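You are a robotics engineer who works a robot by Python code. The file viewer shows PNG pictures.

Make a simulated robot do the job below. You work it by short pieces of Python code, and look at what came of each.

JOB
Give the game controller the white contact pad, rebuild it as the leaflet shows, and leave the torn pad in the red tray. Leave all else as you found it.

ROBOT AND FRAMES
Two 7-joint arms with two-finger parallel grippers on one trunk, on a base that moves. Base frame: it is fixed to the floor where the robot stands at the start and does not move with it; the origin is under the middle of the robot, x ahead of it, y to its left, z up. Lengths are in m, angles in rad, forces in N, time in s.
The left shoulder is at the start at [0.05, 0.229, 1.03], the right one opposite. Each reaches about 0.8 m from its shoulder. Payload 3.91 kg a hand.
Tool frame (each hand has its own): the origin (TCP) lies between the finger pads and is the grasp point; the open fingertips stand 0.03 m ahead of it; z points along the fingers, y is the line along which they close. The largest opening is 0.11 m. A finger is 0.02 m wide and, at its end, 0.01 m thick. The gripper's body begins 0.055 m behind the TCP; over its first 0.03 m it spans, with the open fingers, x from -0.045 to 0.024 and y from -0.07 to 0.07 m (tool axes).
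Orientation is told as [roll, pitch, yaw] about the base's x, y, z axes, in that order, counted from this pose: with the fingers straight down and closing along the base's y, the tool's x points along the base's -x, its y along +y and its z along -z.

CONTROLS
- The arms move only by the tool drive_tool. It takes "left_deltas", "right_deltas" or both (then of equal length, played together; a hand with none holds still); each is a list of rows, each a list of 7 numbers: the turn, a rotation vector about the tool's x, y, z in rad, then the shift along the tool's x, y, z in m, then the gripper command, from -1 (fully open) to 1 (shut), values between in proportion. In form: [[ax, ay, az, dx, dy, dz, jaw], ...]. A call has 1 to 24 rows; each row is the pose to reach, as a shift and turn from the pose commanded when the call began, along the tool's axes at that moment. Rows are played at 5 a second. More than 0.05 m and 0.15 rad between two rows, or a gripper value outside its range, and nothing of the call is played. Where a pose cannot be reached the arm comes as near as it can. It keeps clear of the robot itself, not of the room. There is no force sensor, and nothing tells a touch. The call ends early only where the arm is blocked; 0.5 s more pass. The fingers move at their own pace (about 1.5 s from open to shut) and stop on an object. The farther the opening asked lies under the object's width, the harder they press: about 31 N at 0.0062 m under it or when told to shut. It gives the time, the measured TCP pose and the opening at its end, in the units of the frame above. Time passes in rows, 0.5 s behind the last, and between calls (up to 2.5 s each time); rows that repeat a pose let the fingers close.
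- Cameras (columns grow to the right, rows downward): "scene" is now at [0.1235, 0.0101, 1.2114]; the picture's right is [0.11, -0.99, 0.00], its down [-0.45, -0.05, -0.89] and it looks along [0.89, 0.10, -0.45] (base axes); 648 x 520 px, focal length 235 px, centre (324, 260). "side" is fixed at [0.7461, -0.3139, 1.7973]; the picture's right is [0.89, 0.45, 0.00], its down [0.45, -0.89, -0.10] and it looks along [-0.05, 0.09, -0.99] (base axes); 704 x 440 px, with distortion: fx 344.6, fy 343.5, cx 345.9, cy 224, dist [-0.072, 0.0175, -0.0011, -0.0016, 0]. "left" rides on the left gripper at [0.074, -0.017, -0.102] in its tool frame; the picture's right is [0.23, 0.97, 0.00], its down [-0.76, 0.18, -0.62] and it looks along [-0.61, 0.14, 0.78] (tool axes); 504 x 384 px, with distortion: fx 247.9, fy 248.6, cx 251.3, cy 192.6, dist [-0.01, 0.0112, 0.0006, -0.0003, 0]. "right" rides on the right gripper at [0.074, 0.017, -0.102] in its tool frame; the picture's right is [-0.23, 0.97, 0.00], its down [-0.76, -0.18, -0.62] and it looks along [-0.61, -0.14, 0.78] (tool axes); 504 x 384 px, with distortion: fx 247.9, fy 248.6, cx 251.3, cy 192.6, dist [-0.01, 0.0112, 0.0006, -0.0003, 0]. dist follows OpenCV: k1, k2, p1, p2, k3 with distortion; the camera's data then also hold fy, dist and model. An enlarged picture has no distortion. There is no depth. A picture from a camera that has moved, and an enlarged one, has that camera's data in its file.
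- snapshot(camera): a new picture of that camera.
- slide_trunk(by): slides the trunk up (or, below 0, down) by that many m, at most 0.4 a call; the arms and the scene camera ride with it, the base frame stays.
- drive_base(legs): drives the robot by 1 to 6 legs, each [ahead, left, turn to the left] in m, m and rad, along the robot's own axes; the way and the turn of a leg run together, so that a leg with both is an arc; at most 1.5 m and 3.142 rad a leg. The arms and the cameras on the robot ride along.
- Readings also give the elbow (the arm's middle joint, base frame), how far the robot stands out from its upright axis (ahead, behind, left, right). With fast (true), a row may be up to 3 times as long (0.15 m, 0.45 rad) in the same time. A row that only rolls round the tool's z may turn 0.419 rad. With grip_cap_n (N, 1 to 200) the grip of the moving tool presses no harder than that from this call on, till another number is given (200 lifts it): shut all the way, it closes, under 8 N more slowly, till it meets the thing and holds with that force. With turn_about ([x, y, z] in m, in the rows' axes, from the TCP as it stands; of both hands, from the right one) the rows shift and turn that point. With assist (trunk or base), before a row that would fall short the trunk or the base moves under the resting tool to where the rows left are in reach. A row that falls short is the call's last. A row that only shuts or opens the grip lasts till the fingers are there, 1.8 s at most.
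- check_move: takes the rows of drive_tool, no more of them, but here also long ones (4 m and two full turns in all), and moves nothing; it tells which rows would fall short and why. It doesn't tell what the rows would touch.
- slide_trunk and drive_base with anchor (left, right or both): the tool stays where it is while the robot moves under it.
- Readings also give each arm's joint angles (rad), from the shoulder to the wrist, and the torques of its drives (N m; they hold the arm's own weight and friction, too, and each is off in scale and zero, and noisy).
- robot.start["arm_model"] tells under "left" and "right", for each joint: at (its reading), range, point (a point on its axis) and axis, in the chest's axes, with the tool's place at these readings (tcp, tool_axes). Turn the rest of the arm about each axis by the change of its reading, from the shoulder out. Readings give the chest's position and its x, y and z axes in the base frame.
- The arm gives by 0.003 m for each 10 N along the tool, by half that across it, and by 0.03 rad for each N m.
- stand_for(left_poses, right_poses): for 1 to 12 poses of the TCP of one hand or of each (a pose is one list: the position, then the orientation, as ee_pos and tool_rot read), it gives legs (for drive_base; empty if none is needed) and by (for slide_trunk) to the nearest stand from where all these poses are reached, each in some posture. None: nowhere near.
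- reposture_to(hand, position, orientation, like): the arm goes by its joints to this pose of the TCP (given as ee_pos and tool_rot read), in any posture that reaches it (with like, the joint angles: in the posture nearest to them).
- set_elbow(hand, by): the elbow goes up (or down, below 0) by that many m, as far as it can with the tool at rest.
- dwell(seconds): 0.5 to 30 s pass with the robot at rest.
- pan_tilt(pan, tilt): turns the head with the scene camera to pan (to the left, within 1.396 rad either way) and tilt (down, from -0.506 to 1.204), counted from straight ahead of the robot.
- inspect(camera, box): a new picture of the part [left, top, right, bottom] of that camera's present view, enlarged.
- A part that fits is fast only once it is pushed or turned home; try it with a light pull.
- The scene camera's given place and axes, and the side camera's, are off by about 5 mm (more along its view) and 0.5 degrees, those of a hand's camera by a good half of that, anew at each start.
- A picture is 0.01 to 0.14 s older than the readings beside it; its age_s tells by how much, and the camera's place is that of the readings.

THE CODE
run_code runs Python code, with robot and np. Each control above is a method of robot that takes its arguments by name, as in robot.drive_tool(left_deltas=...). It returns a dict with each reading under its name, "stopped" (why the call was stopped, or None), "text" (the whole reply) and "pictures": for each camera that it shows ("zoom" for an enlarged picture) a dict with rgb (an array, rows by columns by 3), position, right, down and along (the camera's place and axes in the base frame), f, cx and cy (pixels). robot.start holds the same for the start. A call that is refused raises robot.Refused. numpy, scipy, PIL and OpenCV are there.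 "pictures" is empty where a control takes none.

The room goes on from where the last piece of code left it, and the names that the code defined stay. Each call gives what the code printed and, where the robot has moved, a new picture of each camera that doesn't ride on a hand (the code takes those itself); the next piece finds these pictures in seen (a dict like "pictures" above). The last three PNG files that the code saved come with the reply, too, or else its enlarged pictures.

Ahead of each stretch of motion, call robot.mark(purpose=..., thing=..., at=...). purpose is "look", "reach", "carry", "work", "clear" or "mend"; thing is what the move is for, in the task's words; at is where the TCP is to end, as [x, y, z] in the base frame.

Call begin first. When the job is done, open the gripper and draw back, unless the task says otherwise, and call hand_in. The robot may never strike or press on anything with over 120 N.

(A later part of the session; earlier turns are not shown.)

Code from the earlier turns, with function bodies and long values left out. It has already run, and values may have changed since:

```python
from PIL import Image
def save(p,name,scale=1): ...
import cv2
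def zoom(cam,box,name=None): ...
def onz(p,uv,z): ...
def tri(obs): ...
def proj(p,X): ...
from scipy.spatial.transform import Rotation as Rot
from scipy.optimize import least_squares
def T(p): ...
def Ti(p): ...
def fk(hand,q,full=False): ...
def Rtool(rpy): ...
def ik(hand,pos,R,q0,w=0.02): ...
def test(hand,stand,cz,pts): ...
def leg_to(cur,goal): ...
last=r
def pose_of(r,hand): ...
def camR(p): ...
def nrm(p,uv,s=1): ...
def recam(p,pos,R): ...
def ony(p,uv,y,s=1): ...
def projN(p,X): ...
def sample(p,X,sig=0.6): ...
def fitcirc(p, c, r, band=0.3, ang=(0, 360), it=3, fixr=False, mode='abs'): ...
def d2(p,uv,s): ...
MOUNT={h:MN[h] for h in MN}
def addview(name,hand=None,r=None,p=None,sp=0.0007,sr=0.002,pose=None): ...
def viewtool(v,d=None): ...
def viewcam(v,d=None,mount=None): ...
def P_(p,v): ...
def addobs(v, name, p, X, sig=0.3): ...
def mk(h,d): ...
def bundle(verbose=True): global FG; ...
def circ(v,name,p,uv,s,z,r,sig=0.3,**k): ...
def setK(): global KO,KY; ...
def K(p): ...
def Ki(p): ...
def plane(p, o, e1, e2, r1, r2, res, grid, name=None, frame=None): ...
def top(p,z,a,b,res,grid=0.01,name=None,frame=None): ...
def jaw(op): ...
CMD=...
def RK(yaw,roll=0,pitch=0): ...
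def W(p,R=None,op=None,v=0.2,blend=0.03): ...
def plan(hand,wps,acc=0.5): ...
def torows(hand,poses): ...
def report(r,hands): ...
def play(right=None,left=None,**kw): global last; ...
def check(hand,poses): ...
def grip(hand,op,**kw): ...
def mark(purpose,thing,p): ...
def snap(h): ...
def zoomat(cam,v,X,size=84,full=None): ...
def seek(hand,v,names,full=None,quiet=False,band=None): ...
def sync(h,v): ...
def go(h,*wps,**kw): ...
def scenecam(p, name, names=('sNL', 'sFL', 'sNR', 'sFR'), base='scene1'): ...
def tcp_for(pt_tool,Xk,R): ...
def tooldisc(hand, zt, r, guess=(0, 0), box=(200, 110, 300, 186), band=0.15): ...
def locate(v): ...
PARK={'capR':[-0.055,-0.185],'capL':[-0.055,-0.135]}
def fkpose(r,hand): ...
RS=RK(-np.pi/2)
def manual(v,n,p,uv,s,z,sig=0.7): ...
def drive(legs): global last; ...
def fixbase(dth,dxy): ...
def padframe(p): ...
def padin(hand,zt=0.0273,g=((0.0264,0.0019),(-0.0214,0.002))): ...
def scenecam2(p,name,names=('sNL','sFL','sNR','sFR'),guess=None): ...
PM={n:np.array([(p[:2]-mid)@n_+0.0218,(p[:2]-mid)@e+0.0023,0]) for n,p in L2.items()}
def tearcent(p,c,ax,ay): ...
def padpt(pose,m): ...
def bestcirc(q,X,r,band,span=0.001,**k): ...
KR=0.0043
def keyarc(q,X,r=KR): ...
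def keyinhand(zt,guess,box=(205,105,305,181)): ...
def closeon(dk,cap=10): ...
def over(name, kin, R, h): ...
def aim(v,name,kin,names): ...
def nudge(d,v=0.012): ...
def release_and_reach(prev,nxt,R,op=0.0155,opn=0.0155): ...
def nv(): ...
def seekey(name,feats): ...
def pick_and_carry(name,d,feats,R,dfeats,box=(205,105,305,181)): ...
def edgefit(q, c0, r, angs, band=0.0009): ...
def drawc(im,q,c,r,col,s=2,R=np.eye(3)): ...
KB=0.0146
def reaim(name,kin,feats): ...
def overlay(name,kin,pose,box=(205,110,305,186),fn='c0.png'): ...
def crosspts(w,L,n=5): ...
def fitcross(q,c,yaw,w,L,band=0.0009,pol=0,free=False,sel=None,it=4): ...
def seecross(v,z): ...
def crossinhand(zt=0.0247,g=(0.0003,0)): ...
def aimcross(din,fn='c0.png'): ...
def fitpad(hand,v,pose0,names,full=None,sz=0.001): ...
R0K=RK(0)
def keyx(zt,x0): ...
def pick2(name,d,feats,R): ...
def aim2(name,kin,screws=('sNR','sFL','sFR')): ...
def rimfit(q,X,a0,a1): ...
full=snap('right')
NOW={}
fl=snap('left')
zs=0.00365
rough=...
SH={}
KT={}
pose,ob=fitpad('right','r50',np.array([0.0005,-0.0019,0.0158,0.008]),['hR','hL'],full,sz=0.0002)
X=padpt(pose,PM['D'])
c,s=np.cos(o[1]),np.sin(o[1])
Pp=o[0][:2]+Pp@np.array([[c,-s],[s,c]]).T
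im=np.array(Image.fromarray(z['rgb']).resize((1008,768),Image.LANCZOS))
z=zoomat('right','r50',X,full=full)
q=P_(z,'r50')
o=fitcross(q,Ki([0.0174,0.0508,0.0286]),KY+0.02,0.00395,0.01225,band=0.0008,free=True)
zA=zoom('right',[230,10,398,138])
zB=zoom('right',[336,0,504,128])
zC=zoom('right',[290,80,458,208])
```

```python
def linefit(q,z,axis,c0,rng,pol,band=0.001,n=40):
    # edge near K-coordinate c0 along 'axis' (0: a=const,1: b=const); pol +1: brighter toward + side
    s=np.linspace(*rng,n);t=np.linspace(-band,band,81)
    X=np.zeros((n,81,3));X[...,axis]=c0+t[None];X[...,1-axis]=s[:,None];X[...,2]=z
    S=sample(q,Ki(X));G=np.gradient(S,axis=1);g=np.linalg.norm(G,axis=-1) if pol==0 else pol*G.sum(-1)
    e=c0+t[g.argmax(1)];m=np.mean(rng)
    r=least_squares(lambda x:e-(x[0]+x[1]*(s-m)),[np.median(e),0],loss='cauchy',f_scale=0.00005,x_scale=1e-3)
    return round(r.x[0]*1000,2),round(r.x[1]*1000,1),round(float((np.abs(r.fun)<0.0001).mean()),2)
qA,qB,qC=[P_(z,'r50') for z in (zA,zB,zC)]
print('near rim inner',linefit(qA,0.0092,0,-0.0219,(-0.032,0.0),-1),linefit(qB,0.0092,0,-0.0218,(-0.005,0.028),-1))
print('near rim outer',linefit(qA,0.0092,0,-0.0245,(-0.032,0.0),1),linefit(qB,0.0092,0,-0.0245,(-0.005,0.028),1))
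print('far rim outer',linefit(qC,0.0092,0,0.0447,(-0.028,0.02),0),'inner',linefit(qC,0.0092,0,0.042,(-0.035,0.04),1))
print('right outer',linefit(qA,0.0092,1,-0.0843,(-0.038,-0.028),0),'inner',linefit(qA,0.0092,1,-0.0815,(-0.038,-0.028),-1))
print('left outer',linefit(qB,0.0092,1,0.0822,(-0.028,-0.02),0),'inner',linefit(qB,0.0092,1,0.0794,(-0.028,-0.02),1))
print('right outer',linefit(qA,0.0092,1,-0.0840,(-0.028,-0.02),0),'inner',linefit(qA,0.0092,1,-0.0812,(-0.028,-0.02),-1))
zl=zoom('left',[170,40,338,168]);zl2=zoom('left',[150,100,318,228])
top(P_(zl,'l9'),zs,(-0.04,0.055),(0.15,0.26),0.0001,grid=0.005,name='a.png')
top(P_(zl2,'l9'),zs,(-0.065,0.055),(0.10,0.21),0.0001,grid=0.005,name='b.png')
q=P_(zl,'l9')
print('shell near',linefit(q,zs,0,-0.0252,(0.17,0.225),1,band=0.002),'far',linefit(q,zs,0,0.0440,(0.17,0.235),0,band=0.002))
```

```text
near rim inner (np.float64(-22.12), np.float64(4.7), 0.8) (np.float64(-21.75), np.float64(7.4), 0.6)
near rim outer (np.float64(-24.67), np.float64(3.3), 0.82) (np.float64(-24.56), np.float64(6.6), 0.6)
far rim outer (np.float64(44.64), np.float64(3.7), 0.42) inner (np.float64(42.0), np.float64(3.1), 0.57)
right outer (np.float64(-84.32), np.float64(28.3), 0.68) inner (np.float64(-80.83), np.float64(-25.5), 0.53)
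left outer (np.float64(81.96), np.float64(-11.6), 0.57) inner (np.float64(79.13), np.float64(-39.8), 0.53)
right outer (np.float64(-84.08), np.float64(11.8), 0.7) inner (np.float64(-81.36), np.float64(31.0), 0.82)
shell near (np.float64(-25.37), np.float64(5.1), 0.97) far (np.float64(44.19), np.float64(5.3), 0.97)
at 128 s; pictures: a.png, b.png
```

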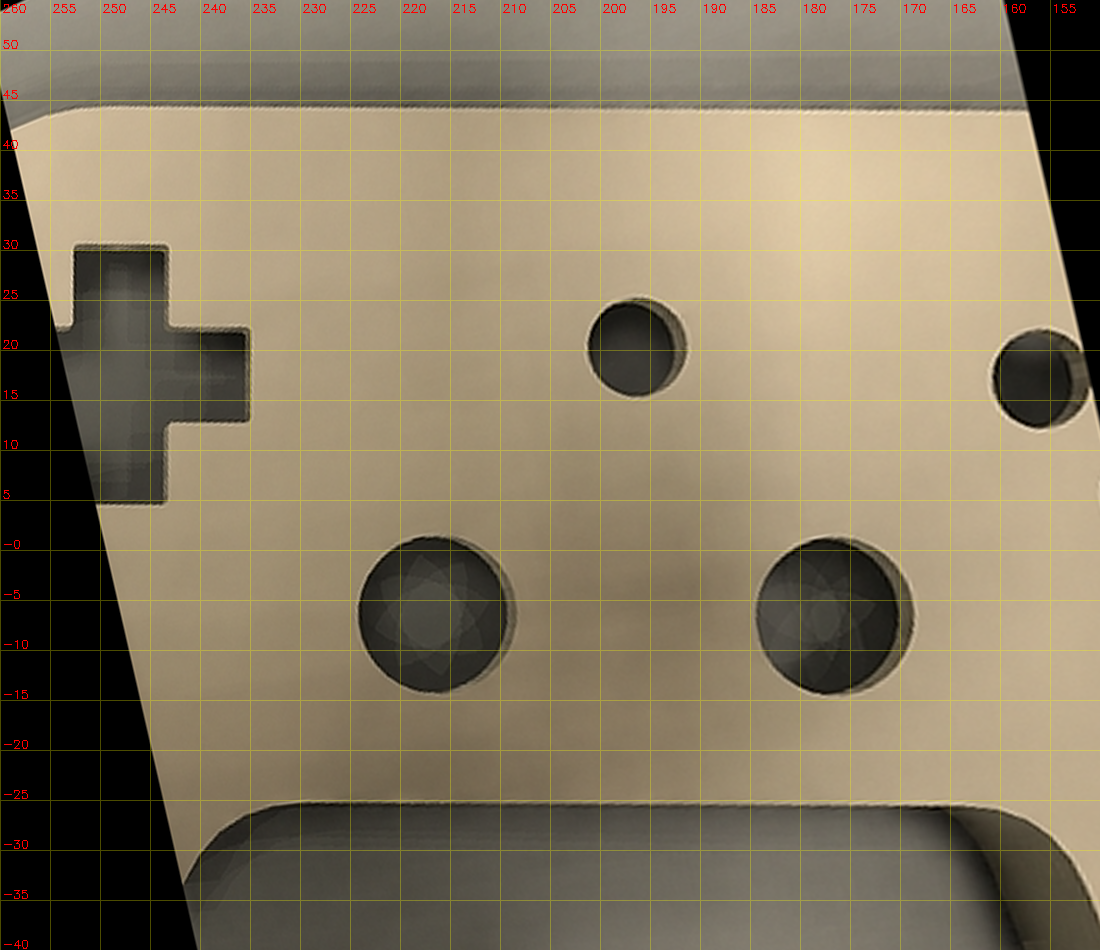

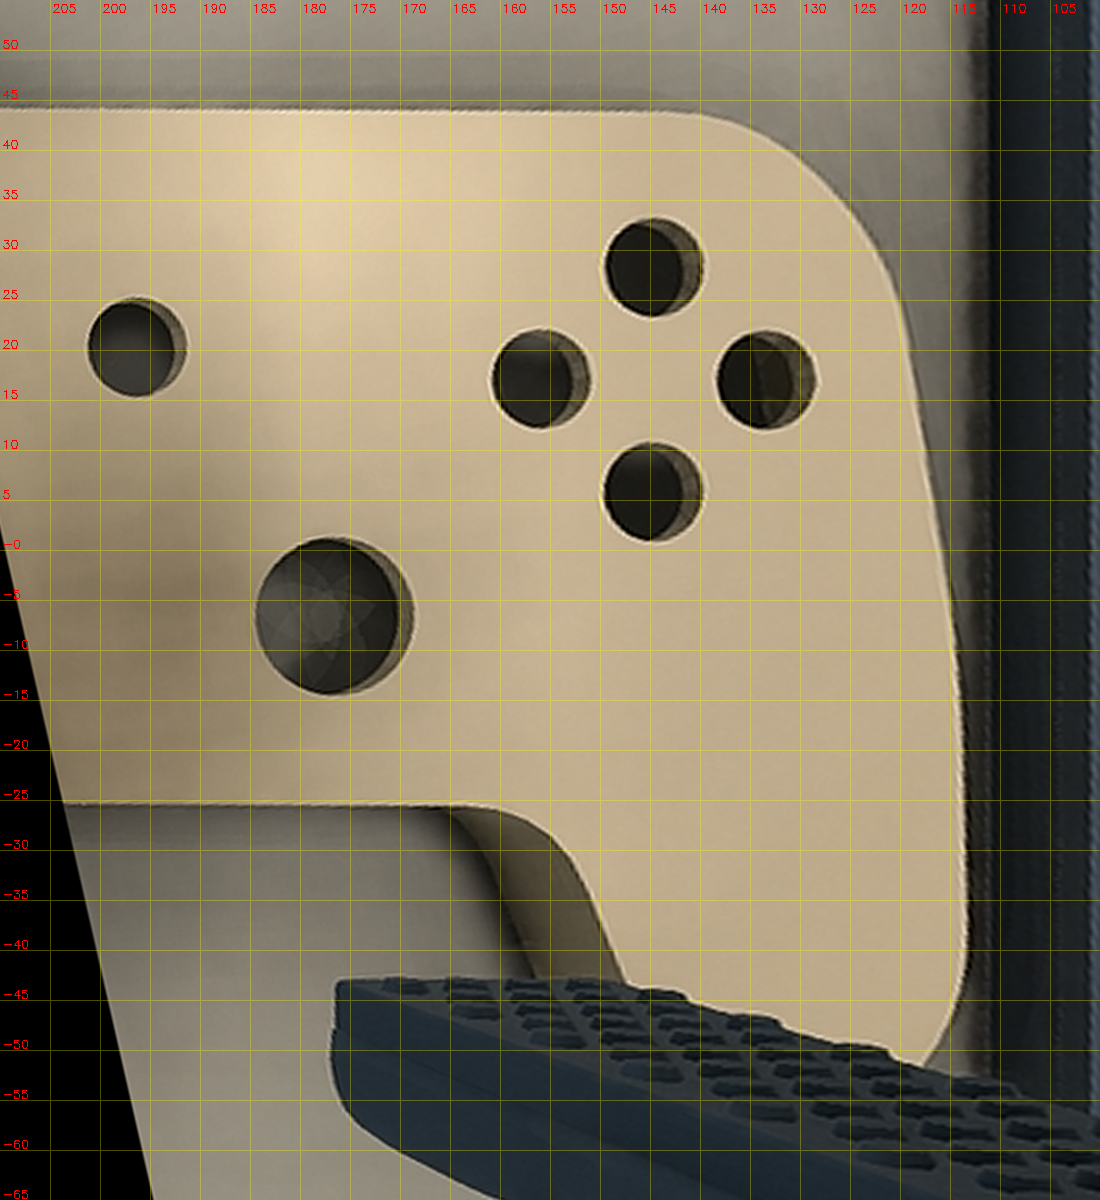

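```python
CP={}
for n in ('capL','capR'):
    X=Ki([*PARK[n],0.0015]);z=zoomat('right','r50',X,full=full);q=P_(z,'r50');o=bestcirc(q,X,0.00648,0.15);print(n,np.round(K(o[0])*1000,2),o[1:]);CP[n]=o[0]
SM=dict(W=(11.0,0),hL=(-15.8,19.87),hR=(-15.8,-19.87),P=(8.0,-40.42),U=(8.0,-62.92),T=(-3.25,-51.67),O=(19.25,-51.67),D=(8.0,51.67))
SM={k:np.array([*v,0])/1000 for k,v in SM.items()}
sync('left','l9');sync('right','r50')
g=Ki([0.0094,0.1963,0.0207]);RG=RK(-np.pi/2-0.004)
hov=Ki([K(CP['capL'])[0],K(CP['capL'])[1],0.06])
mark('reach','top shell',g)
play(left=plan('left',[W(g+[0,0,0.02],RG,v=0.15,blend=0.01),W(g,RG,v=0.06)]),right=plan('right',[W(hov,R0K,op=0.028,v=0.12)]))
fl=snap('left');save(fl,'a.png',2)
```

```text
capL [ -55.14 -135.76    1.5 ] (np.float64(0.006453521972054315), 1.5728693940748623e-05, 1.0)
capR [ -56.06 -184.13    1.5 ] (np.float64(0.006469009577694252), 2.2671727401514605e-05, 1.0)
sync [ 0.01 -2.51  0.18] [ 6.   0.6 -1.1]
sync [-0.24 -0.67 -1.43] [ 1.2 -2.1 -0.2]
right t 129.5 K [ -54.7 -135.5   59. ] meas-cmd [ 0.5  0.3 -1. ] [-2.  2. -2.] open 0.0282 q [1.325, 1.269, -1.358, 2.293, -1.639, 1.604, -2.126] tq [5.89, 1.66, 4.63, 1.01, -0.19, -0.15, -0.18] stopped None
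left t 129.5 K [  9.6 198.2  20.3] meas-cmd [ 0.2  1.9 -0.4] [5. 0. 3.] open 0.0818 q [1.374, 0.468, -1.522, 1.881, 1.391, -1.592, -0.162] tq [12.56, 0.02, 5.44, 2.36, 0.15, 0.0, 0.12] stopped None
at 130 s; pictures: scene, side, a.png
```

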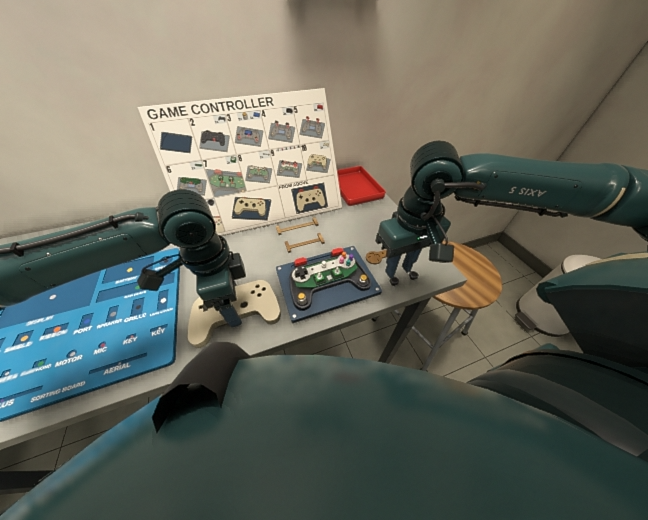

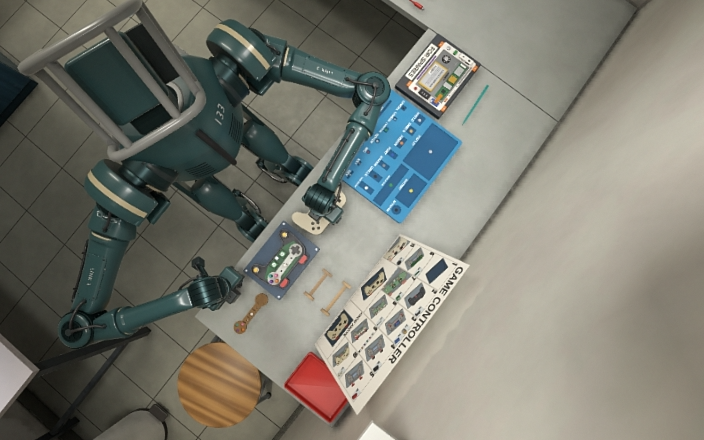

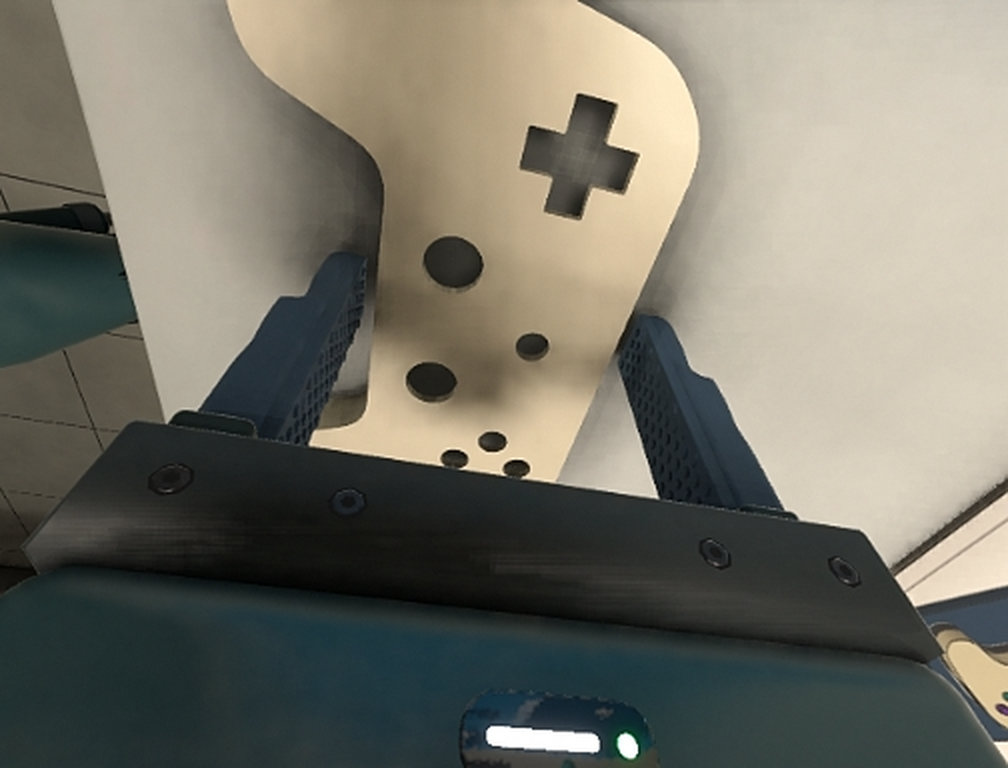

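```python
grip('left',0.058,grip_cap_n=28)
def shellin(T0=None,names=('W','hL','hR','P','T','O','D'),verbose=True):
    # pose of the shell (origin mid-top) in the left tool frame
    if T0 is None: T0=(np.array([0,0,0.0170]),RS.T@Rot.from_euler('z',KY).as_matrix())
    t0,R0=T0;full=snap('left');qf=recam(full,*MOUNT['left']);obs=[]
    # work in a frame where the shell's top is level: shell frame itself
    def toS(z,t,R):
        q=recam(z,*MOUNT['left']);return recam(z,R.T@(MOUNT['left'][0]-t),R.T@MOUNT['left'][1])
    cam=R0.T@(MOUNT['left'][0]-t0)
    for n in names:
        uv=projN(qf,t0+R0@SM[n]);w=126 if n=='D' else 84;h=w*384/504
        l=int(np.clip(uv[0]-w/2,0,504-w));t=int(np.clip(uv[1]-h/2,0,384-h-1));z=zoom('left',[l,t,l+w,t+int(round(h))]);q=toS(z,t0,R0)
        if n=='D':
            best=None
            for dx,dy in [(0,0),(0,0.001),(0,-0.001),(0.001,0),(-0.001,0)]:
                o=fitcross(q,SM[n]+[dx,dy,0],0,0.0047,0.0129,band=0.0009,free=True,pol=1)
                if best is None or o[4]>best[4]:best=o
                if o[4]>0.85:break
            o=best;c=o[0];ok=o[4]>0.6
        else:
            r=0.00793 if n[0]=='h' else 0.00495
            o=bestcirc(q,SM[n],r,0.12,mode='up');c=o[0];ok=o[3]>0.6 and abs(o[1]-r)<0.0002
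        if verbose:print(n,np.round((c-SM[n])*1000,2),np.round(o[1:],5),ok)
        if ok:obs.append((n,c))
    def f(x):
        R=Rot.from_rotvec(x[3:]).as_matrix();r=[x/[0.003,0.003,0.002,0.01,0.01,0.02]]
        for n,c in obs:
            X=x[:3]+R@SM[n];Y=cam+(c-cam)*(X[2]-cam[2])/(c[2]-cam[2]);r.append((Y-X)[:2]/0.00005)
        return np.concatenate(r)
    s=least_squares(f,np.zeros(6),x_scale=1e-3,loss='cauchy',f_scale=2)
    print('shell fit',np.round(s.x*1000,2),np.round(s.fun[6:]*0.05,2))
    return t0+R0@s.x[:3],R0@Rot.from_rotvec(s.x[3:]).as_matrix()
TS=shellin((np.array([-0.002,0,0.0166]),RS.T@Rot.from_euler('z',KY).as_matrix()));TS=shellin(TS);print(np.round(TS[0]*1000,2),TS[1])
```

```text
left t 130.3 K [  9.5 198.2  20.3] meas-cmd [ 0.1  1.9 -0.4] [ 4. -3.  3.] open 0.0692 q [1.374, 0.468, -1.522, 1.883, 1.391, -1.592, -0.162] tq [13.3, -0.11, 5.58, 2.04, 0.11, 0.01, 0.1] stopped None
W [-0.22  1.    0.  ] [0.005  0.     0.9222] True
hL [-0.17  1.08  0.  ] [0.0079 0.     0.7889] True
hR [-0.25  0.92  0.  ] [0.008 0.    0.9  ] True
P [-0.17  0.81  0.  ] [0.005 0.    1.   ] True
T [-0.16  0.78  0.  ] [0.005  0.     0.8889] True
O [-0.18  0.85  0.  ] [0.005 0.    0.9  ] True
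D [-0.22  1.04  0.  ] [-0.0005  0.0048  0.013   1.    ] True
shell fit [-0.2   1.01  0.01 -3.93  1.86 -0.44] [-0.02 -0.02  0.02  0.04 -0.04 -0.    0.01 -0.05  0.04  0.   -0.01  0.03  0.   -0.01]
W [-0.03 -0.02  0.  ] [0.005  0.     0.9333] True
hL [0.02 0.01 0.  ] [0.0079 0.     0.7556] True
hR [-0.04 -0.03  0.  ] [0.0079 0.     0.9222] True
P [-0.   -0.05  0.  ] [0.005 0.    1.   ] True
T [ 0.02 -0.03  0.  ] [0.0049 0.     0.8889] True
O [-0.02 -0.06  0.  ] [0.0049 0.     0.8889] True
D [-0. -0.  0.] [0.     0.0048 0.013  1.    ] True
shell fit [-0.01 -0.01 -0.   -0.7  -0.33 -0.22] [-0.02 -0.01  0.02  0.01 -0.03 -0.01  0.01 -0.01  0.03  0.02 -0.02 -0.   -0.    0.  ]
[-1.   -0.21 16.6 ] [[ 0.0001  1.      0.0046]
 [ 1.     -0.0001  0.0015]
 [ 0.0015  0.0046 -1.    ]]
at 130 s; pictures: scene, side, 605_zoom.png, 606_zoom.png, 607_zoom.png
```

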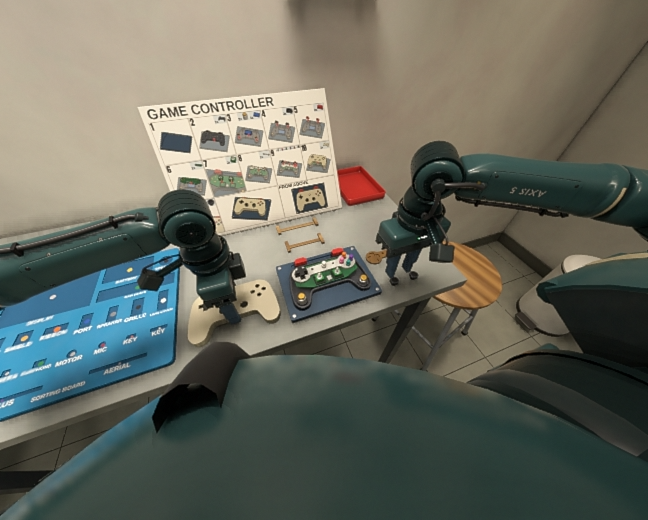

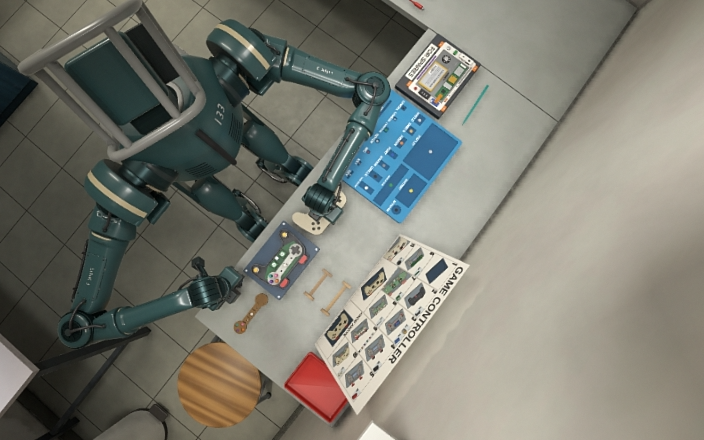

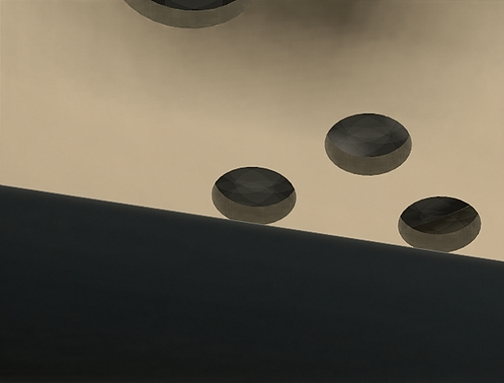

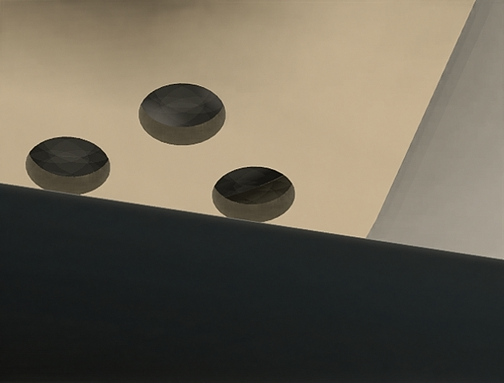

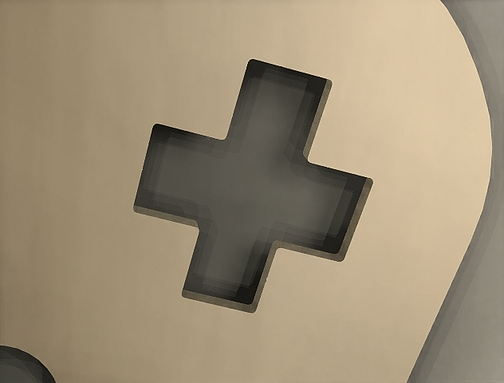

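```python
def shelltcp(a,b,h,yaw):
    R=RK(-np.pi/2+yaw);return Ki([a,b,0.0261+h])-R@TS[0],R
CMD['left']['p']=CMD['left']['p']+Ki([0.0002,0.001,-0.0004])-KO
p0=CMD['left']['p'].copy()
pt,Rt=shelltcp(0.0104,-0.00115,0.013,0.016)
pseat,_=shelltcp(0.0100,-0.0012,0.0,-0.004)
mark('carry','top shell',pseat)
go('left',W(p0+[0,0,0.068],v=0.15,blend=0.03),W(pt+[0,0,0.032],Rt,v=0.2,blend=0.02),W(pt,Rt,v=0.06))
fl=snap('left');save(fl,'a.png',2);fr=snap('right');save(fr,'b.png',2)
```

```text
left t 132.9 K [11.4  1.  55.6] meas-cmd [ 0.8  1.2 -0.1] [3. 2. 1.] open 0.0692 q [1.456, -0.168, -1.51, 1.312, 1.442, -1.621, -0.077] tq [13.36, -1.66, 5.69, 1.86, 0.13, -0.06, 0.11] stopped None
at 133 s; pictures: scene, side, a.png, b.png
```

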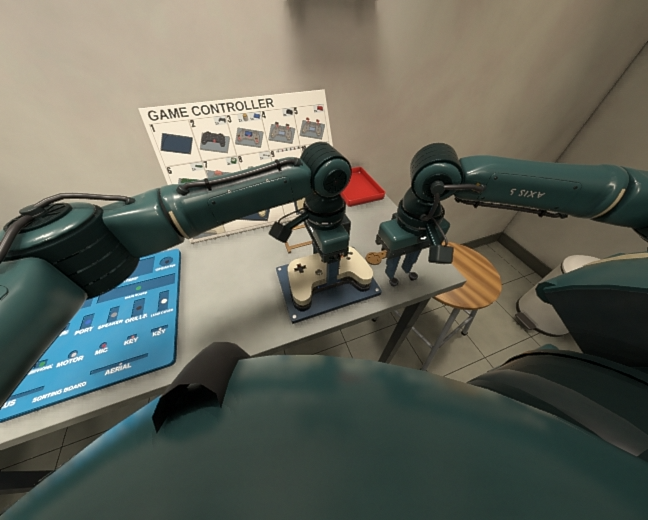

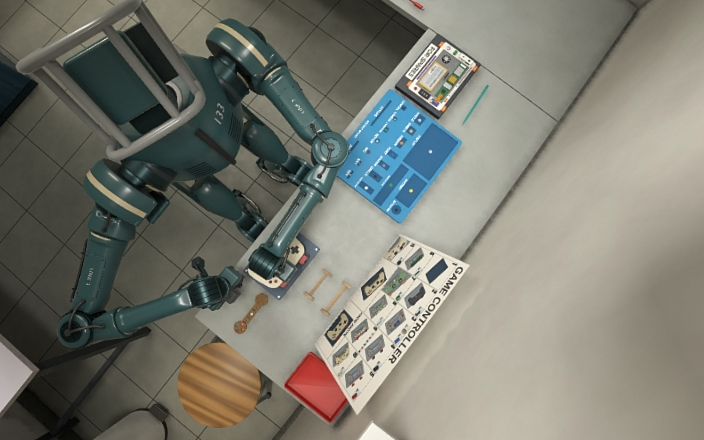

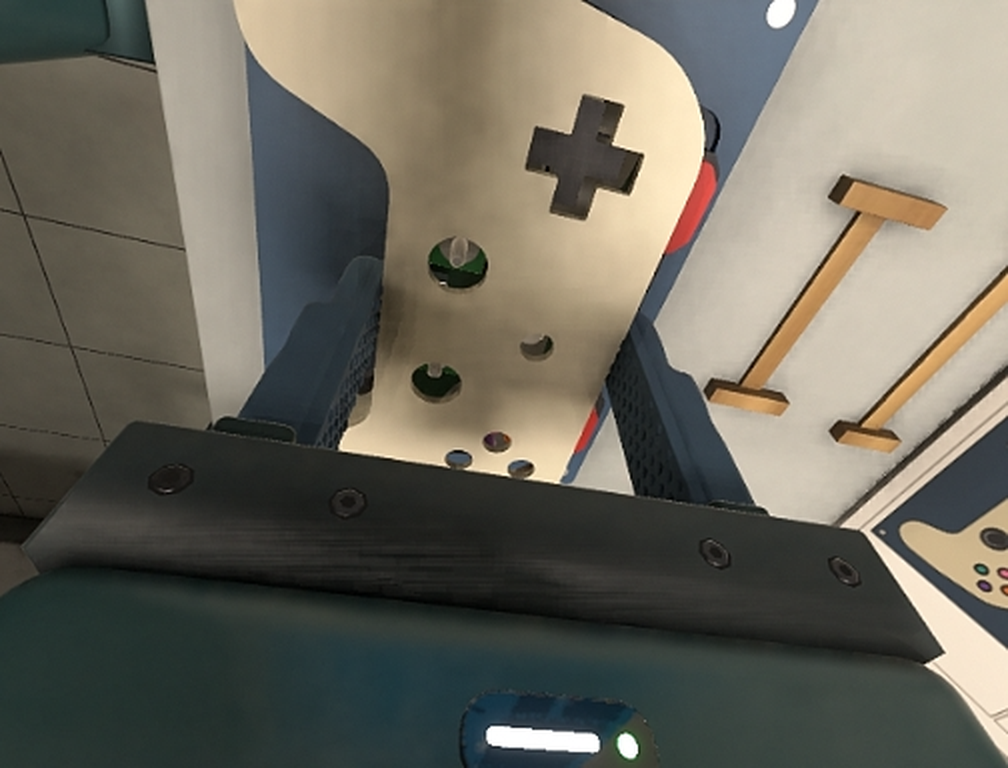

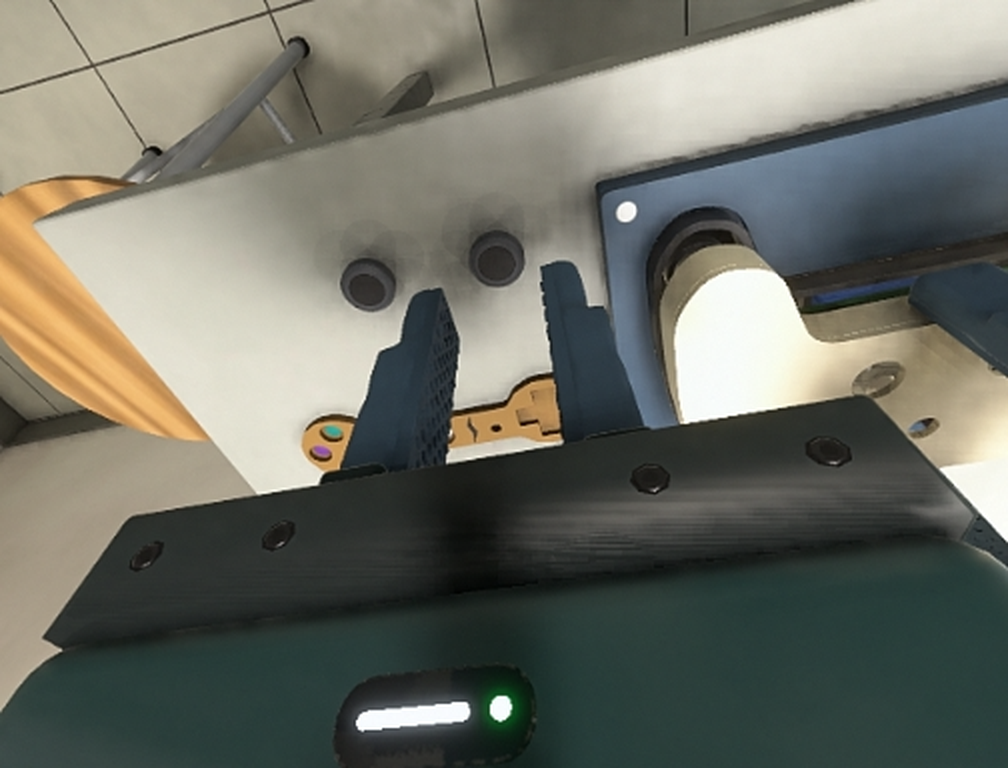

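```python
TS2=shellin(TS,verbose=False)
LV=[10]
def lview():
    LV[0]+=1;v=f'l{LV[0]}';addview(v,'left',last);full=snap('left');seek('left',v,['sFL'],full,band=0.4);p,R=locate(v);return v,full,p,R
def shellpose(p,R,T):
    o=p+R@T[0];Rs=Rot.from_euler('z',-KY).as_matrix()@R@T[1];rv=Rot.from_matrix(Rs).as_rotvec()
    print('shell mid K',np.round(K(o)*1000,2),'h',round((K(o)[2]-0.0261)*1000,2),'rot mrad',np.round(rv*1000,1));return K(o),rv
v,fl,p,R=lview();so,srv=shellpose(p,R,TS2)
q=P_(zoom('left',[300,0,468,128]),v);print('plate far edge',linefit(q,0,0,0.071,(0.04,0.085),1,band=0.002))
q=P_(zoom('left',[60,10,228,138]),v);print('plate near edge',linefit(q,0,0,-0.071,(0.01,0.06),-1,band=0.002))
z=zoom('left',[250,40,350,116]);q=P_(z,v)
im=np.array(Image.fromarray(z['rgb']).resize((1008,768),Image.LANCZOS));im=(255*(im/255.)**0.6).astype(np.uint8)
def drawcross(im,q,c,yaw,w,L,col,s=2):
    P=np.array([[L,-w],[L,w],[w,w]]);P=np.concatenate([P@np.array([[np.cos(k*np.pi/2),-np.sin(k*np.pi/2)],[np.sin(k*np.pi/2),np.cos(k*np.pi/2)]]).T for k in range(4)])
    P=np.concatenate([np.linspace(P[i],P[(i+1)%12],7) for i in range(12)])
    cs,sn=np.cos(yaw),np.sin(yaw);P=c[:2]+P@np.array([[cs,-sn],[sn,cs]]).T
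    for u in projN(q,np.c_[P,np.full(len(P),c[2])]): cv2.circle(im,(int(round((u[0]+.5)*s-.5)),int(round((u[1]+.5)*s-.5))),1,col,-1)
drawcross(im,q,KT['D'],KY+0.0218,0.004,0.0123,(255,255,0));Image.fromarray(im).save('a.png')
z=zoom('left',[195,105,335,212]);q=P_(z,v);im=np.array(Image.fromarray(z['rgb']).resize((1008,768),Image.LANCZOS))
for n in ('dL','dR'): drawc(im,q,NOW[n],0.0058,(255,255,0));drawc(im,q,NOW[n]+[0,0,0.010],0.0022,(255,0,0))
Image.fromarray(im).save('b.png')
print('ref far edge',linefit(qC,0,0,0.071,(-0.02,0.02),1,band=0.002))
```

```text
shell fit [ 0.   -0.01 -0.05 -0.96  0.55 -0.11] [-0.02  0.03  0.01 -0.   -0.04 -0.02  0.01 -0.01  0.03  0.03 -0.01 -0.01  0.01 -0.  ]
l11 sFL [0.35 0.46 0.  ] 3.32 0.82
l11 tool K [11.13  0.59 55.46] vs cmd [ 0.54  0.73 -0.24] rot [3.2 2.7 0.5] maxres 0.0
shell mid K [10.89 -0.39 38.81] h 12.71 rot mrad [-2.9  5.2 16.5]
plate far edge (np.float64(70.68), np.float64(2.3), 1.0)
plate near edge (np.float64(-71.29), np.float64(0.5), 0.68)
ref far edge (np.float64(70.63), np.float64(4.4), 0.38)
at 133 s; pictures: a.png, b.png
```

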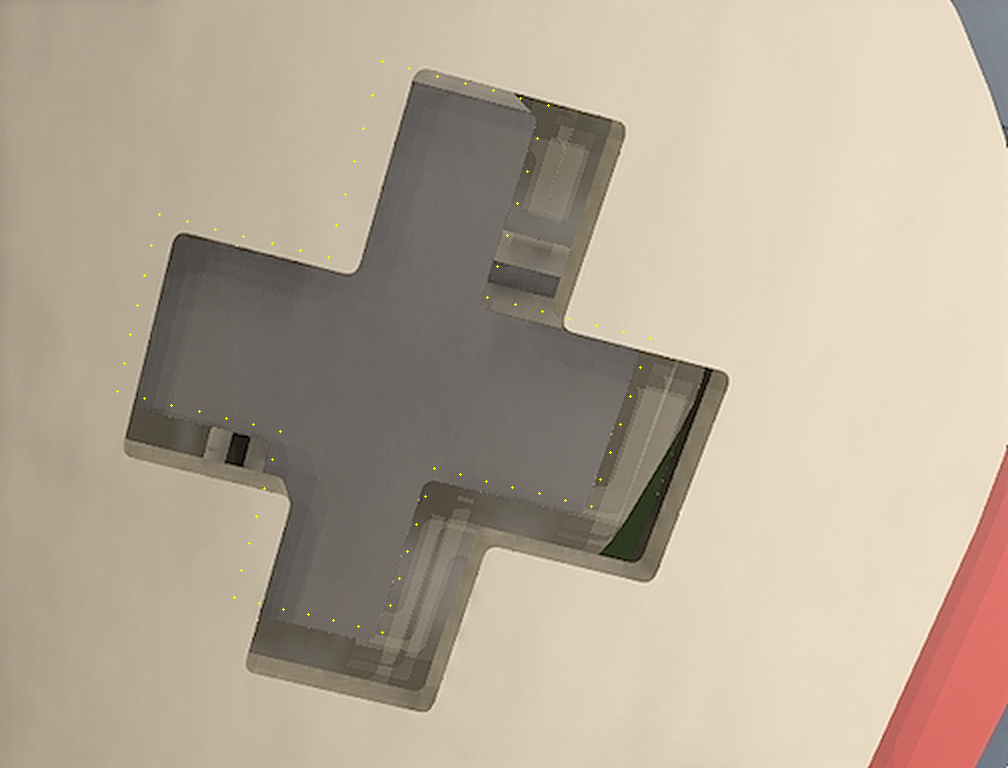

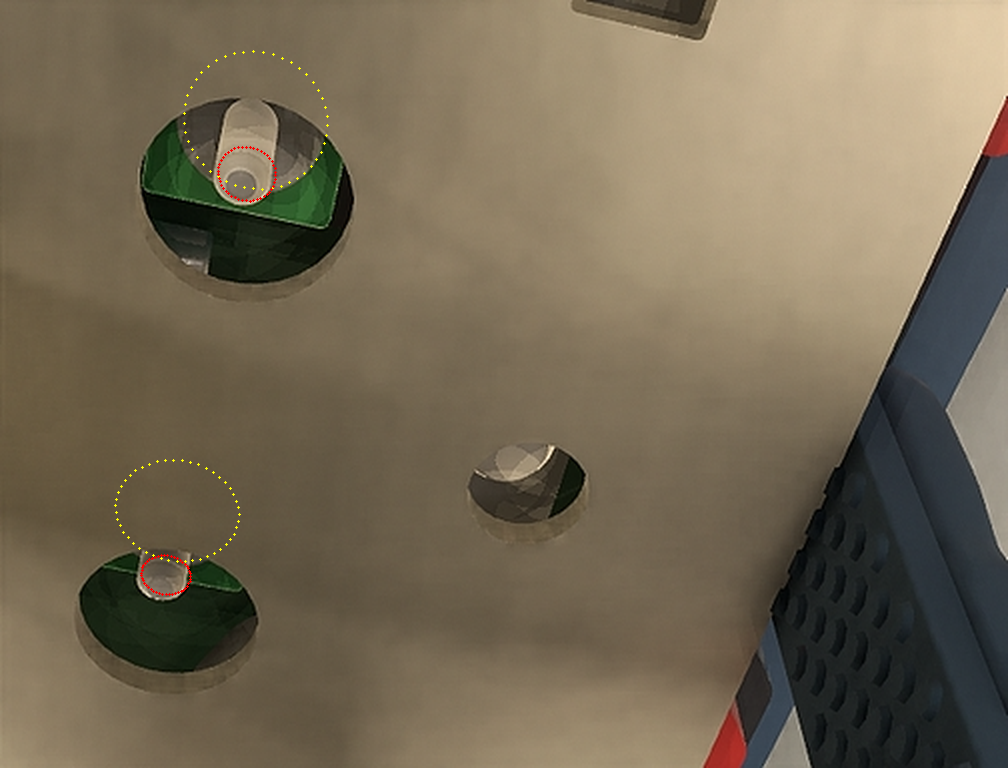

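```python
def lnudge(d,dyaw=0,v=0.012):
    c=CMD['left'];go('left',W(c['p']+Ki(d)-KO,Rot.from_euler('z',dyaw).as_matrix()@c['R'],v=v))
def lookshell(zc=0.0288):
    v,fl,p,R=lview();so,srv=shellpose(p,R,TS2)
    q=P_(zoom('left',[300,0,468,128]),v);print('plate far edge',linefit(q,0,0,0.071,(0.04,0.08),1,band=0.002))
    z=zoom('left',[250,40,350,116]);q=P_(z,v)
    hole=p+R@(TS2[0]+TS2[1]@SM['D']);hy=KY+srv[2]
    def inhole(P,N):
        X=np.c_[P,np.full(len(P),KO[2]+zc)];ok=np.ones(len(P),bool);cam=q['position']
        for hz in (hole[2],hole[2]-0.0025):
            if hz<KO[2]+zc: continue
            Y=cam+(X-cam)*((hz-cam[2])/(X[:,2:]-cam[2]));d=(Y-hole)[:,:2]@np.array([[np.cos(hy),-np.sin(hy)],[np.sin(hy),np.cos(hy)]]);d=np.abs(d)
            ok&=(d.min(1)<0.0047-0.0005)&(d.max(1)<0.0129-0.0005)
        return ok
    o=fitcross(q,Ki([0.0174,0.0504,zc]),KY+0.0218,0.004,0.0123,band=0.0005,sel=inhole)
    print('cross key',np.round(K(o[0])*1000,2),round(o[1]-KY,4),o[4],'hole',np.round(K(hole)*1000,2),'key-hole',np.round((K(o[0])-K(hole))*1000,2))
    im=np.array(Image.fromarray(z['rgb']).resize((1008,768),Image.LANCZOS));im=(255*(im/255.)**0.6).astype(np.uint8)
    drawcross(im,q,o[0],o[1],0.004,0.0123,(255,255,0));Image.fromarray(im).save('a.png')
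    z=zoom('left',[190,150,316,246]);q=P_(z,v);im=np.array(Image.fromarray(z['rgb']).resize((1008,768),Image.LANCZOS))
    for n in 'WPTO': drawc(im,q,KT[n],KR,(255,255,0))
    Image.fromarray(im).save('b.png');return so,srv
lnudge([-0.00055,-0.0011,-0.0060],v=0.015)
so,srv=lookshell()
```

```text
left t 133.8 K [11.4  0.1 53.7] meas-cmd [1.3 1.3 4. ] [-4. -5.  5.] open 0.0692 q [1.452, -0.164, -1.513, 1.318, 1.433, -1.613, -0.075] tq [10.47, -1.03, 3.14, 1.41, 0.09, 0.41, 0.07] stopped None
l12 sFL [-0.32  0.05  0.  ] 3.32 0.78
l12 tool K [11.61  0.04 53.81] vs cmd [1.57 1.29 4.11] rot [-4.  -5.6  4.3] maxres 0.0
shell mid K [11.53 -1.03 37.16] h 11.06 rot mrad [-8.5 -4.2 20.3]
plate far edge (np.float64(70.76), np.float64(-0.9), 1.0)
cross key [17.25 50.29 28.8 ] 0.0272 0.9655172413793104 hole [18.48 50.79 36.76] key-hole [-1.23 -0.5  -7.96]
at 134 s; pictures: scene, side, a.png, b.png
```

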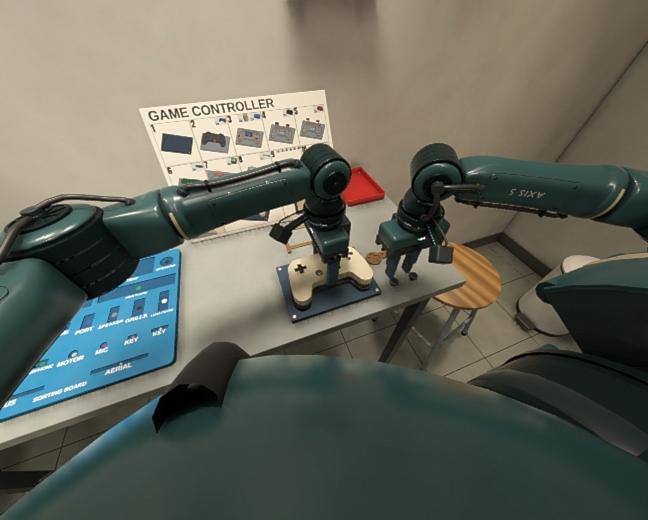

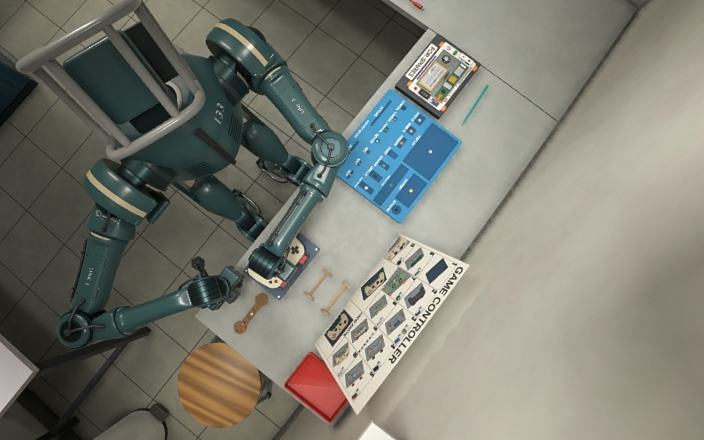

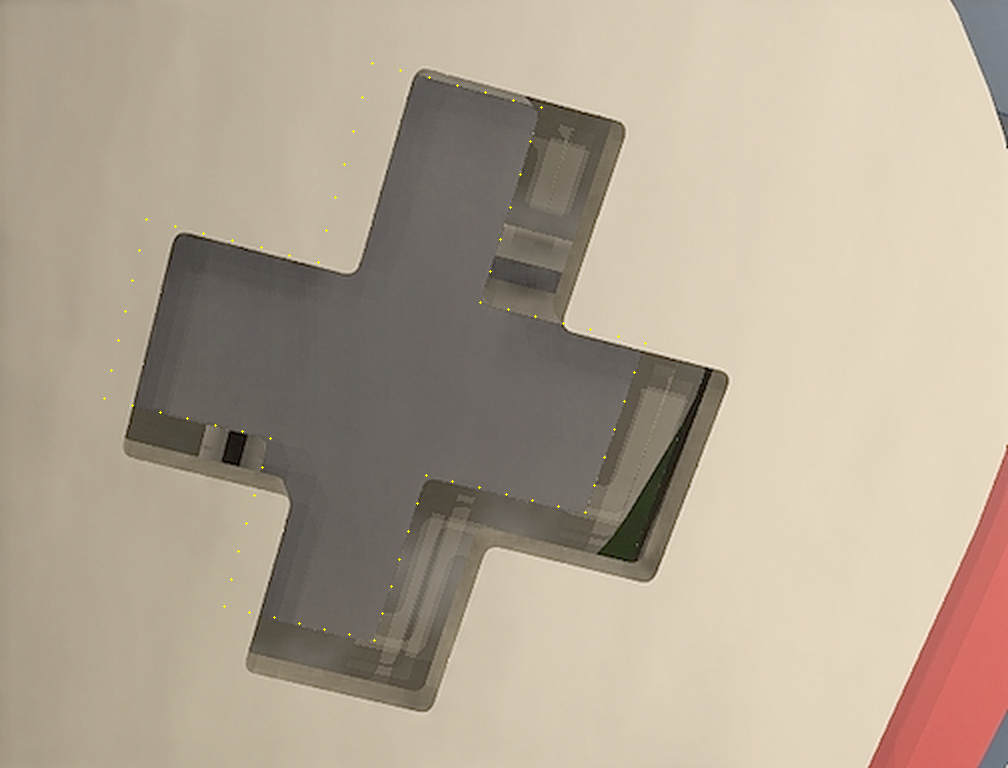

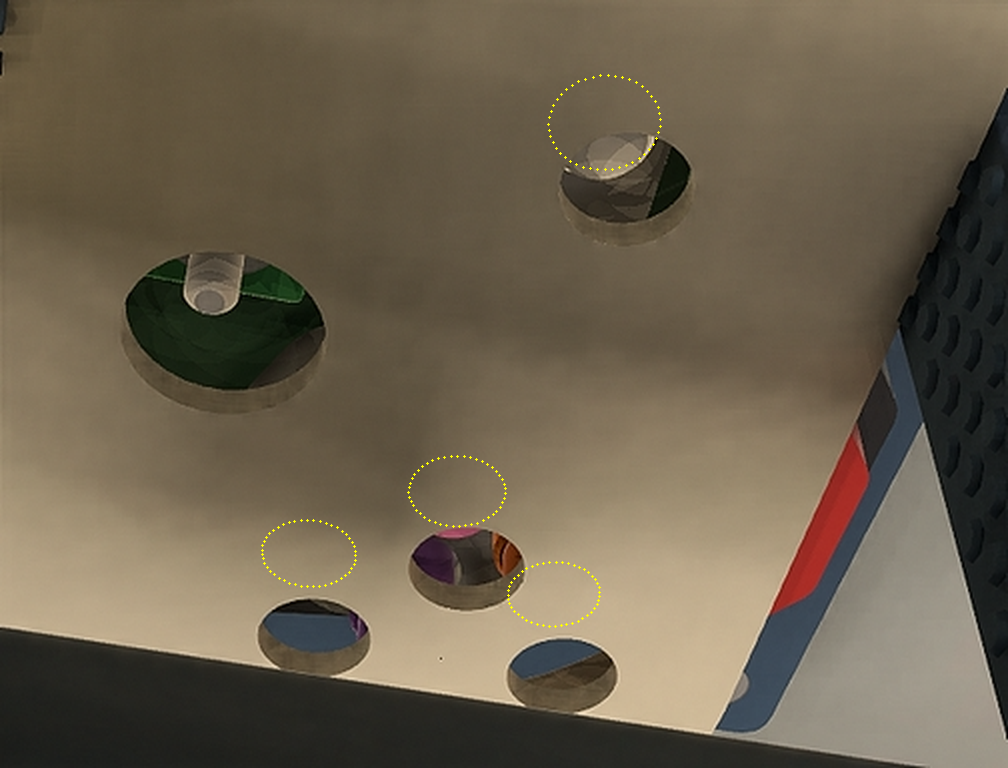

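```python
z=zoom('left',[260,180,344,244]);qL=P_(z,'l12');save(z,'a.png',2)
z2=zoom('left',[300,50,426,146]);qL2=P_(z2,'l12');save(z2,'b.png',2)
for zz in (0.018,0.020,0.022):
    camr=K(qC['position']);f=(camr[2]-zz)/(camr[2]-0.0092)
    an=camr[0]+(0.0533-camr[0])*f;af=camr[0]+(0.0666-camr[0])*f
    print(zz,'R trig: right cam near',linefit(qC,zz,0,an,(-0.05,-0.036),0),'far',linefit(qC,zz,0,af,(-0.05,-0.04),0),'left cam far',linefit(qL,zz,0,af,(-0.052,-0.04),0,band=0.002))
    an=camr[0]+(0.0539-camr[0])*f;af=camr[0]+(0.067-camr[0])*f
    print(zz,'L trig: right cam near',linefit(qC,zz,0,an,(0.034,0.048),0),'far',linefit(qC,zz,0,af,(0.036,0.048),0),'left cam far',linefit(qL2,zz,0,af,(0.036,0.048),0,band=0.002))
fr=snap('right');z=zoom('right',[310,85,478,213]);save(z,'c.png',2)
```

```text
0.018 R trig: right cam near (np.float64(47.16), np.float64(11.8), 0.65) far (np.float64(60.04), np.float64(9.8), 0.68) left cam far (np.float64(61.79), np.float64(1.5), 1.0)
0.018 L trig: right cam near (np.float64(47.58), np.float64(11.6), 0.47) far (np.float64(60.43), np.float64(11.8), 0.45) left cam far (np.float64(61.72), np.float64(-0.7), 1.0)
0.02 R trig: right cam near (np.float64(45.8), np.float64(12.1), 0.68) far (np.float64(58.56), np.float64(10.5), 0.72) left cam far (np.float64(58.64), np.float64(0.1), 1.0)
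0.02 L trig: right cam near (np.float64(46.21), np.float64(7.0), 0.47) far (np.float64(58.97), np.float64(8.1), 0.42) left cam far (np.float64(60.72), np.float64(-0.9), 1.0)
0.022 R trig: right cam near (np.float64(44.45), np.float64(10.1), 0.72) far (np.float64(57.07), np.float64(13.6), 0.75) left cam far (np.float64(57.65), np.float64(2.8), 0.95)
0.022 L trig: right cam near (np.float64(44.86), np.float64(6.9), 0.47) far (np.float64(57.46), np.float64(8.5), 0.47) left cam far (np.float64(58.21), np.float64(7.3), 1.0)
at 134 s; pictures: a.png, b.png, c.png
```

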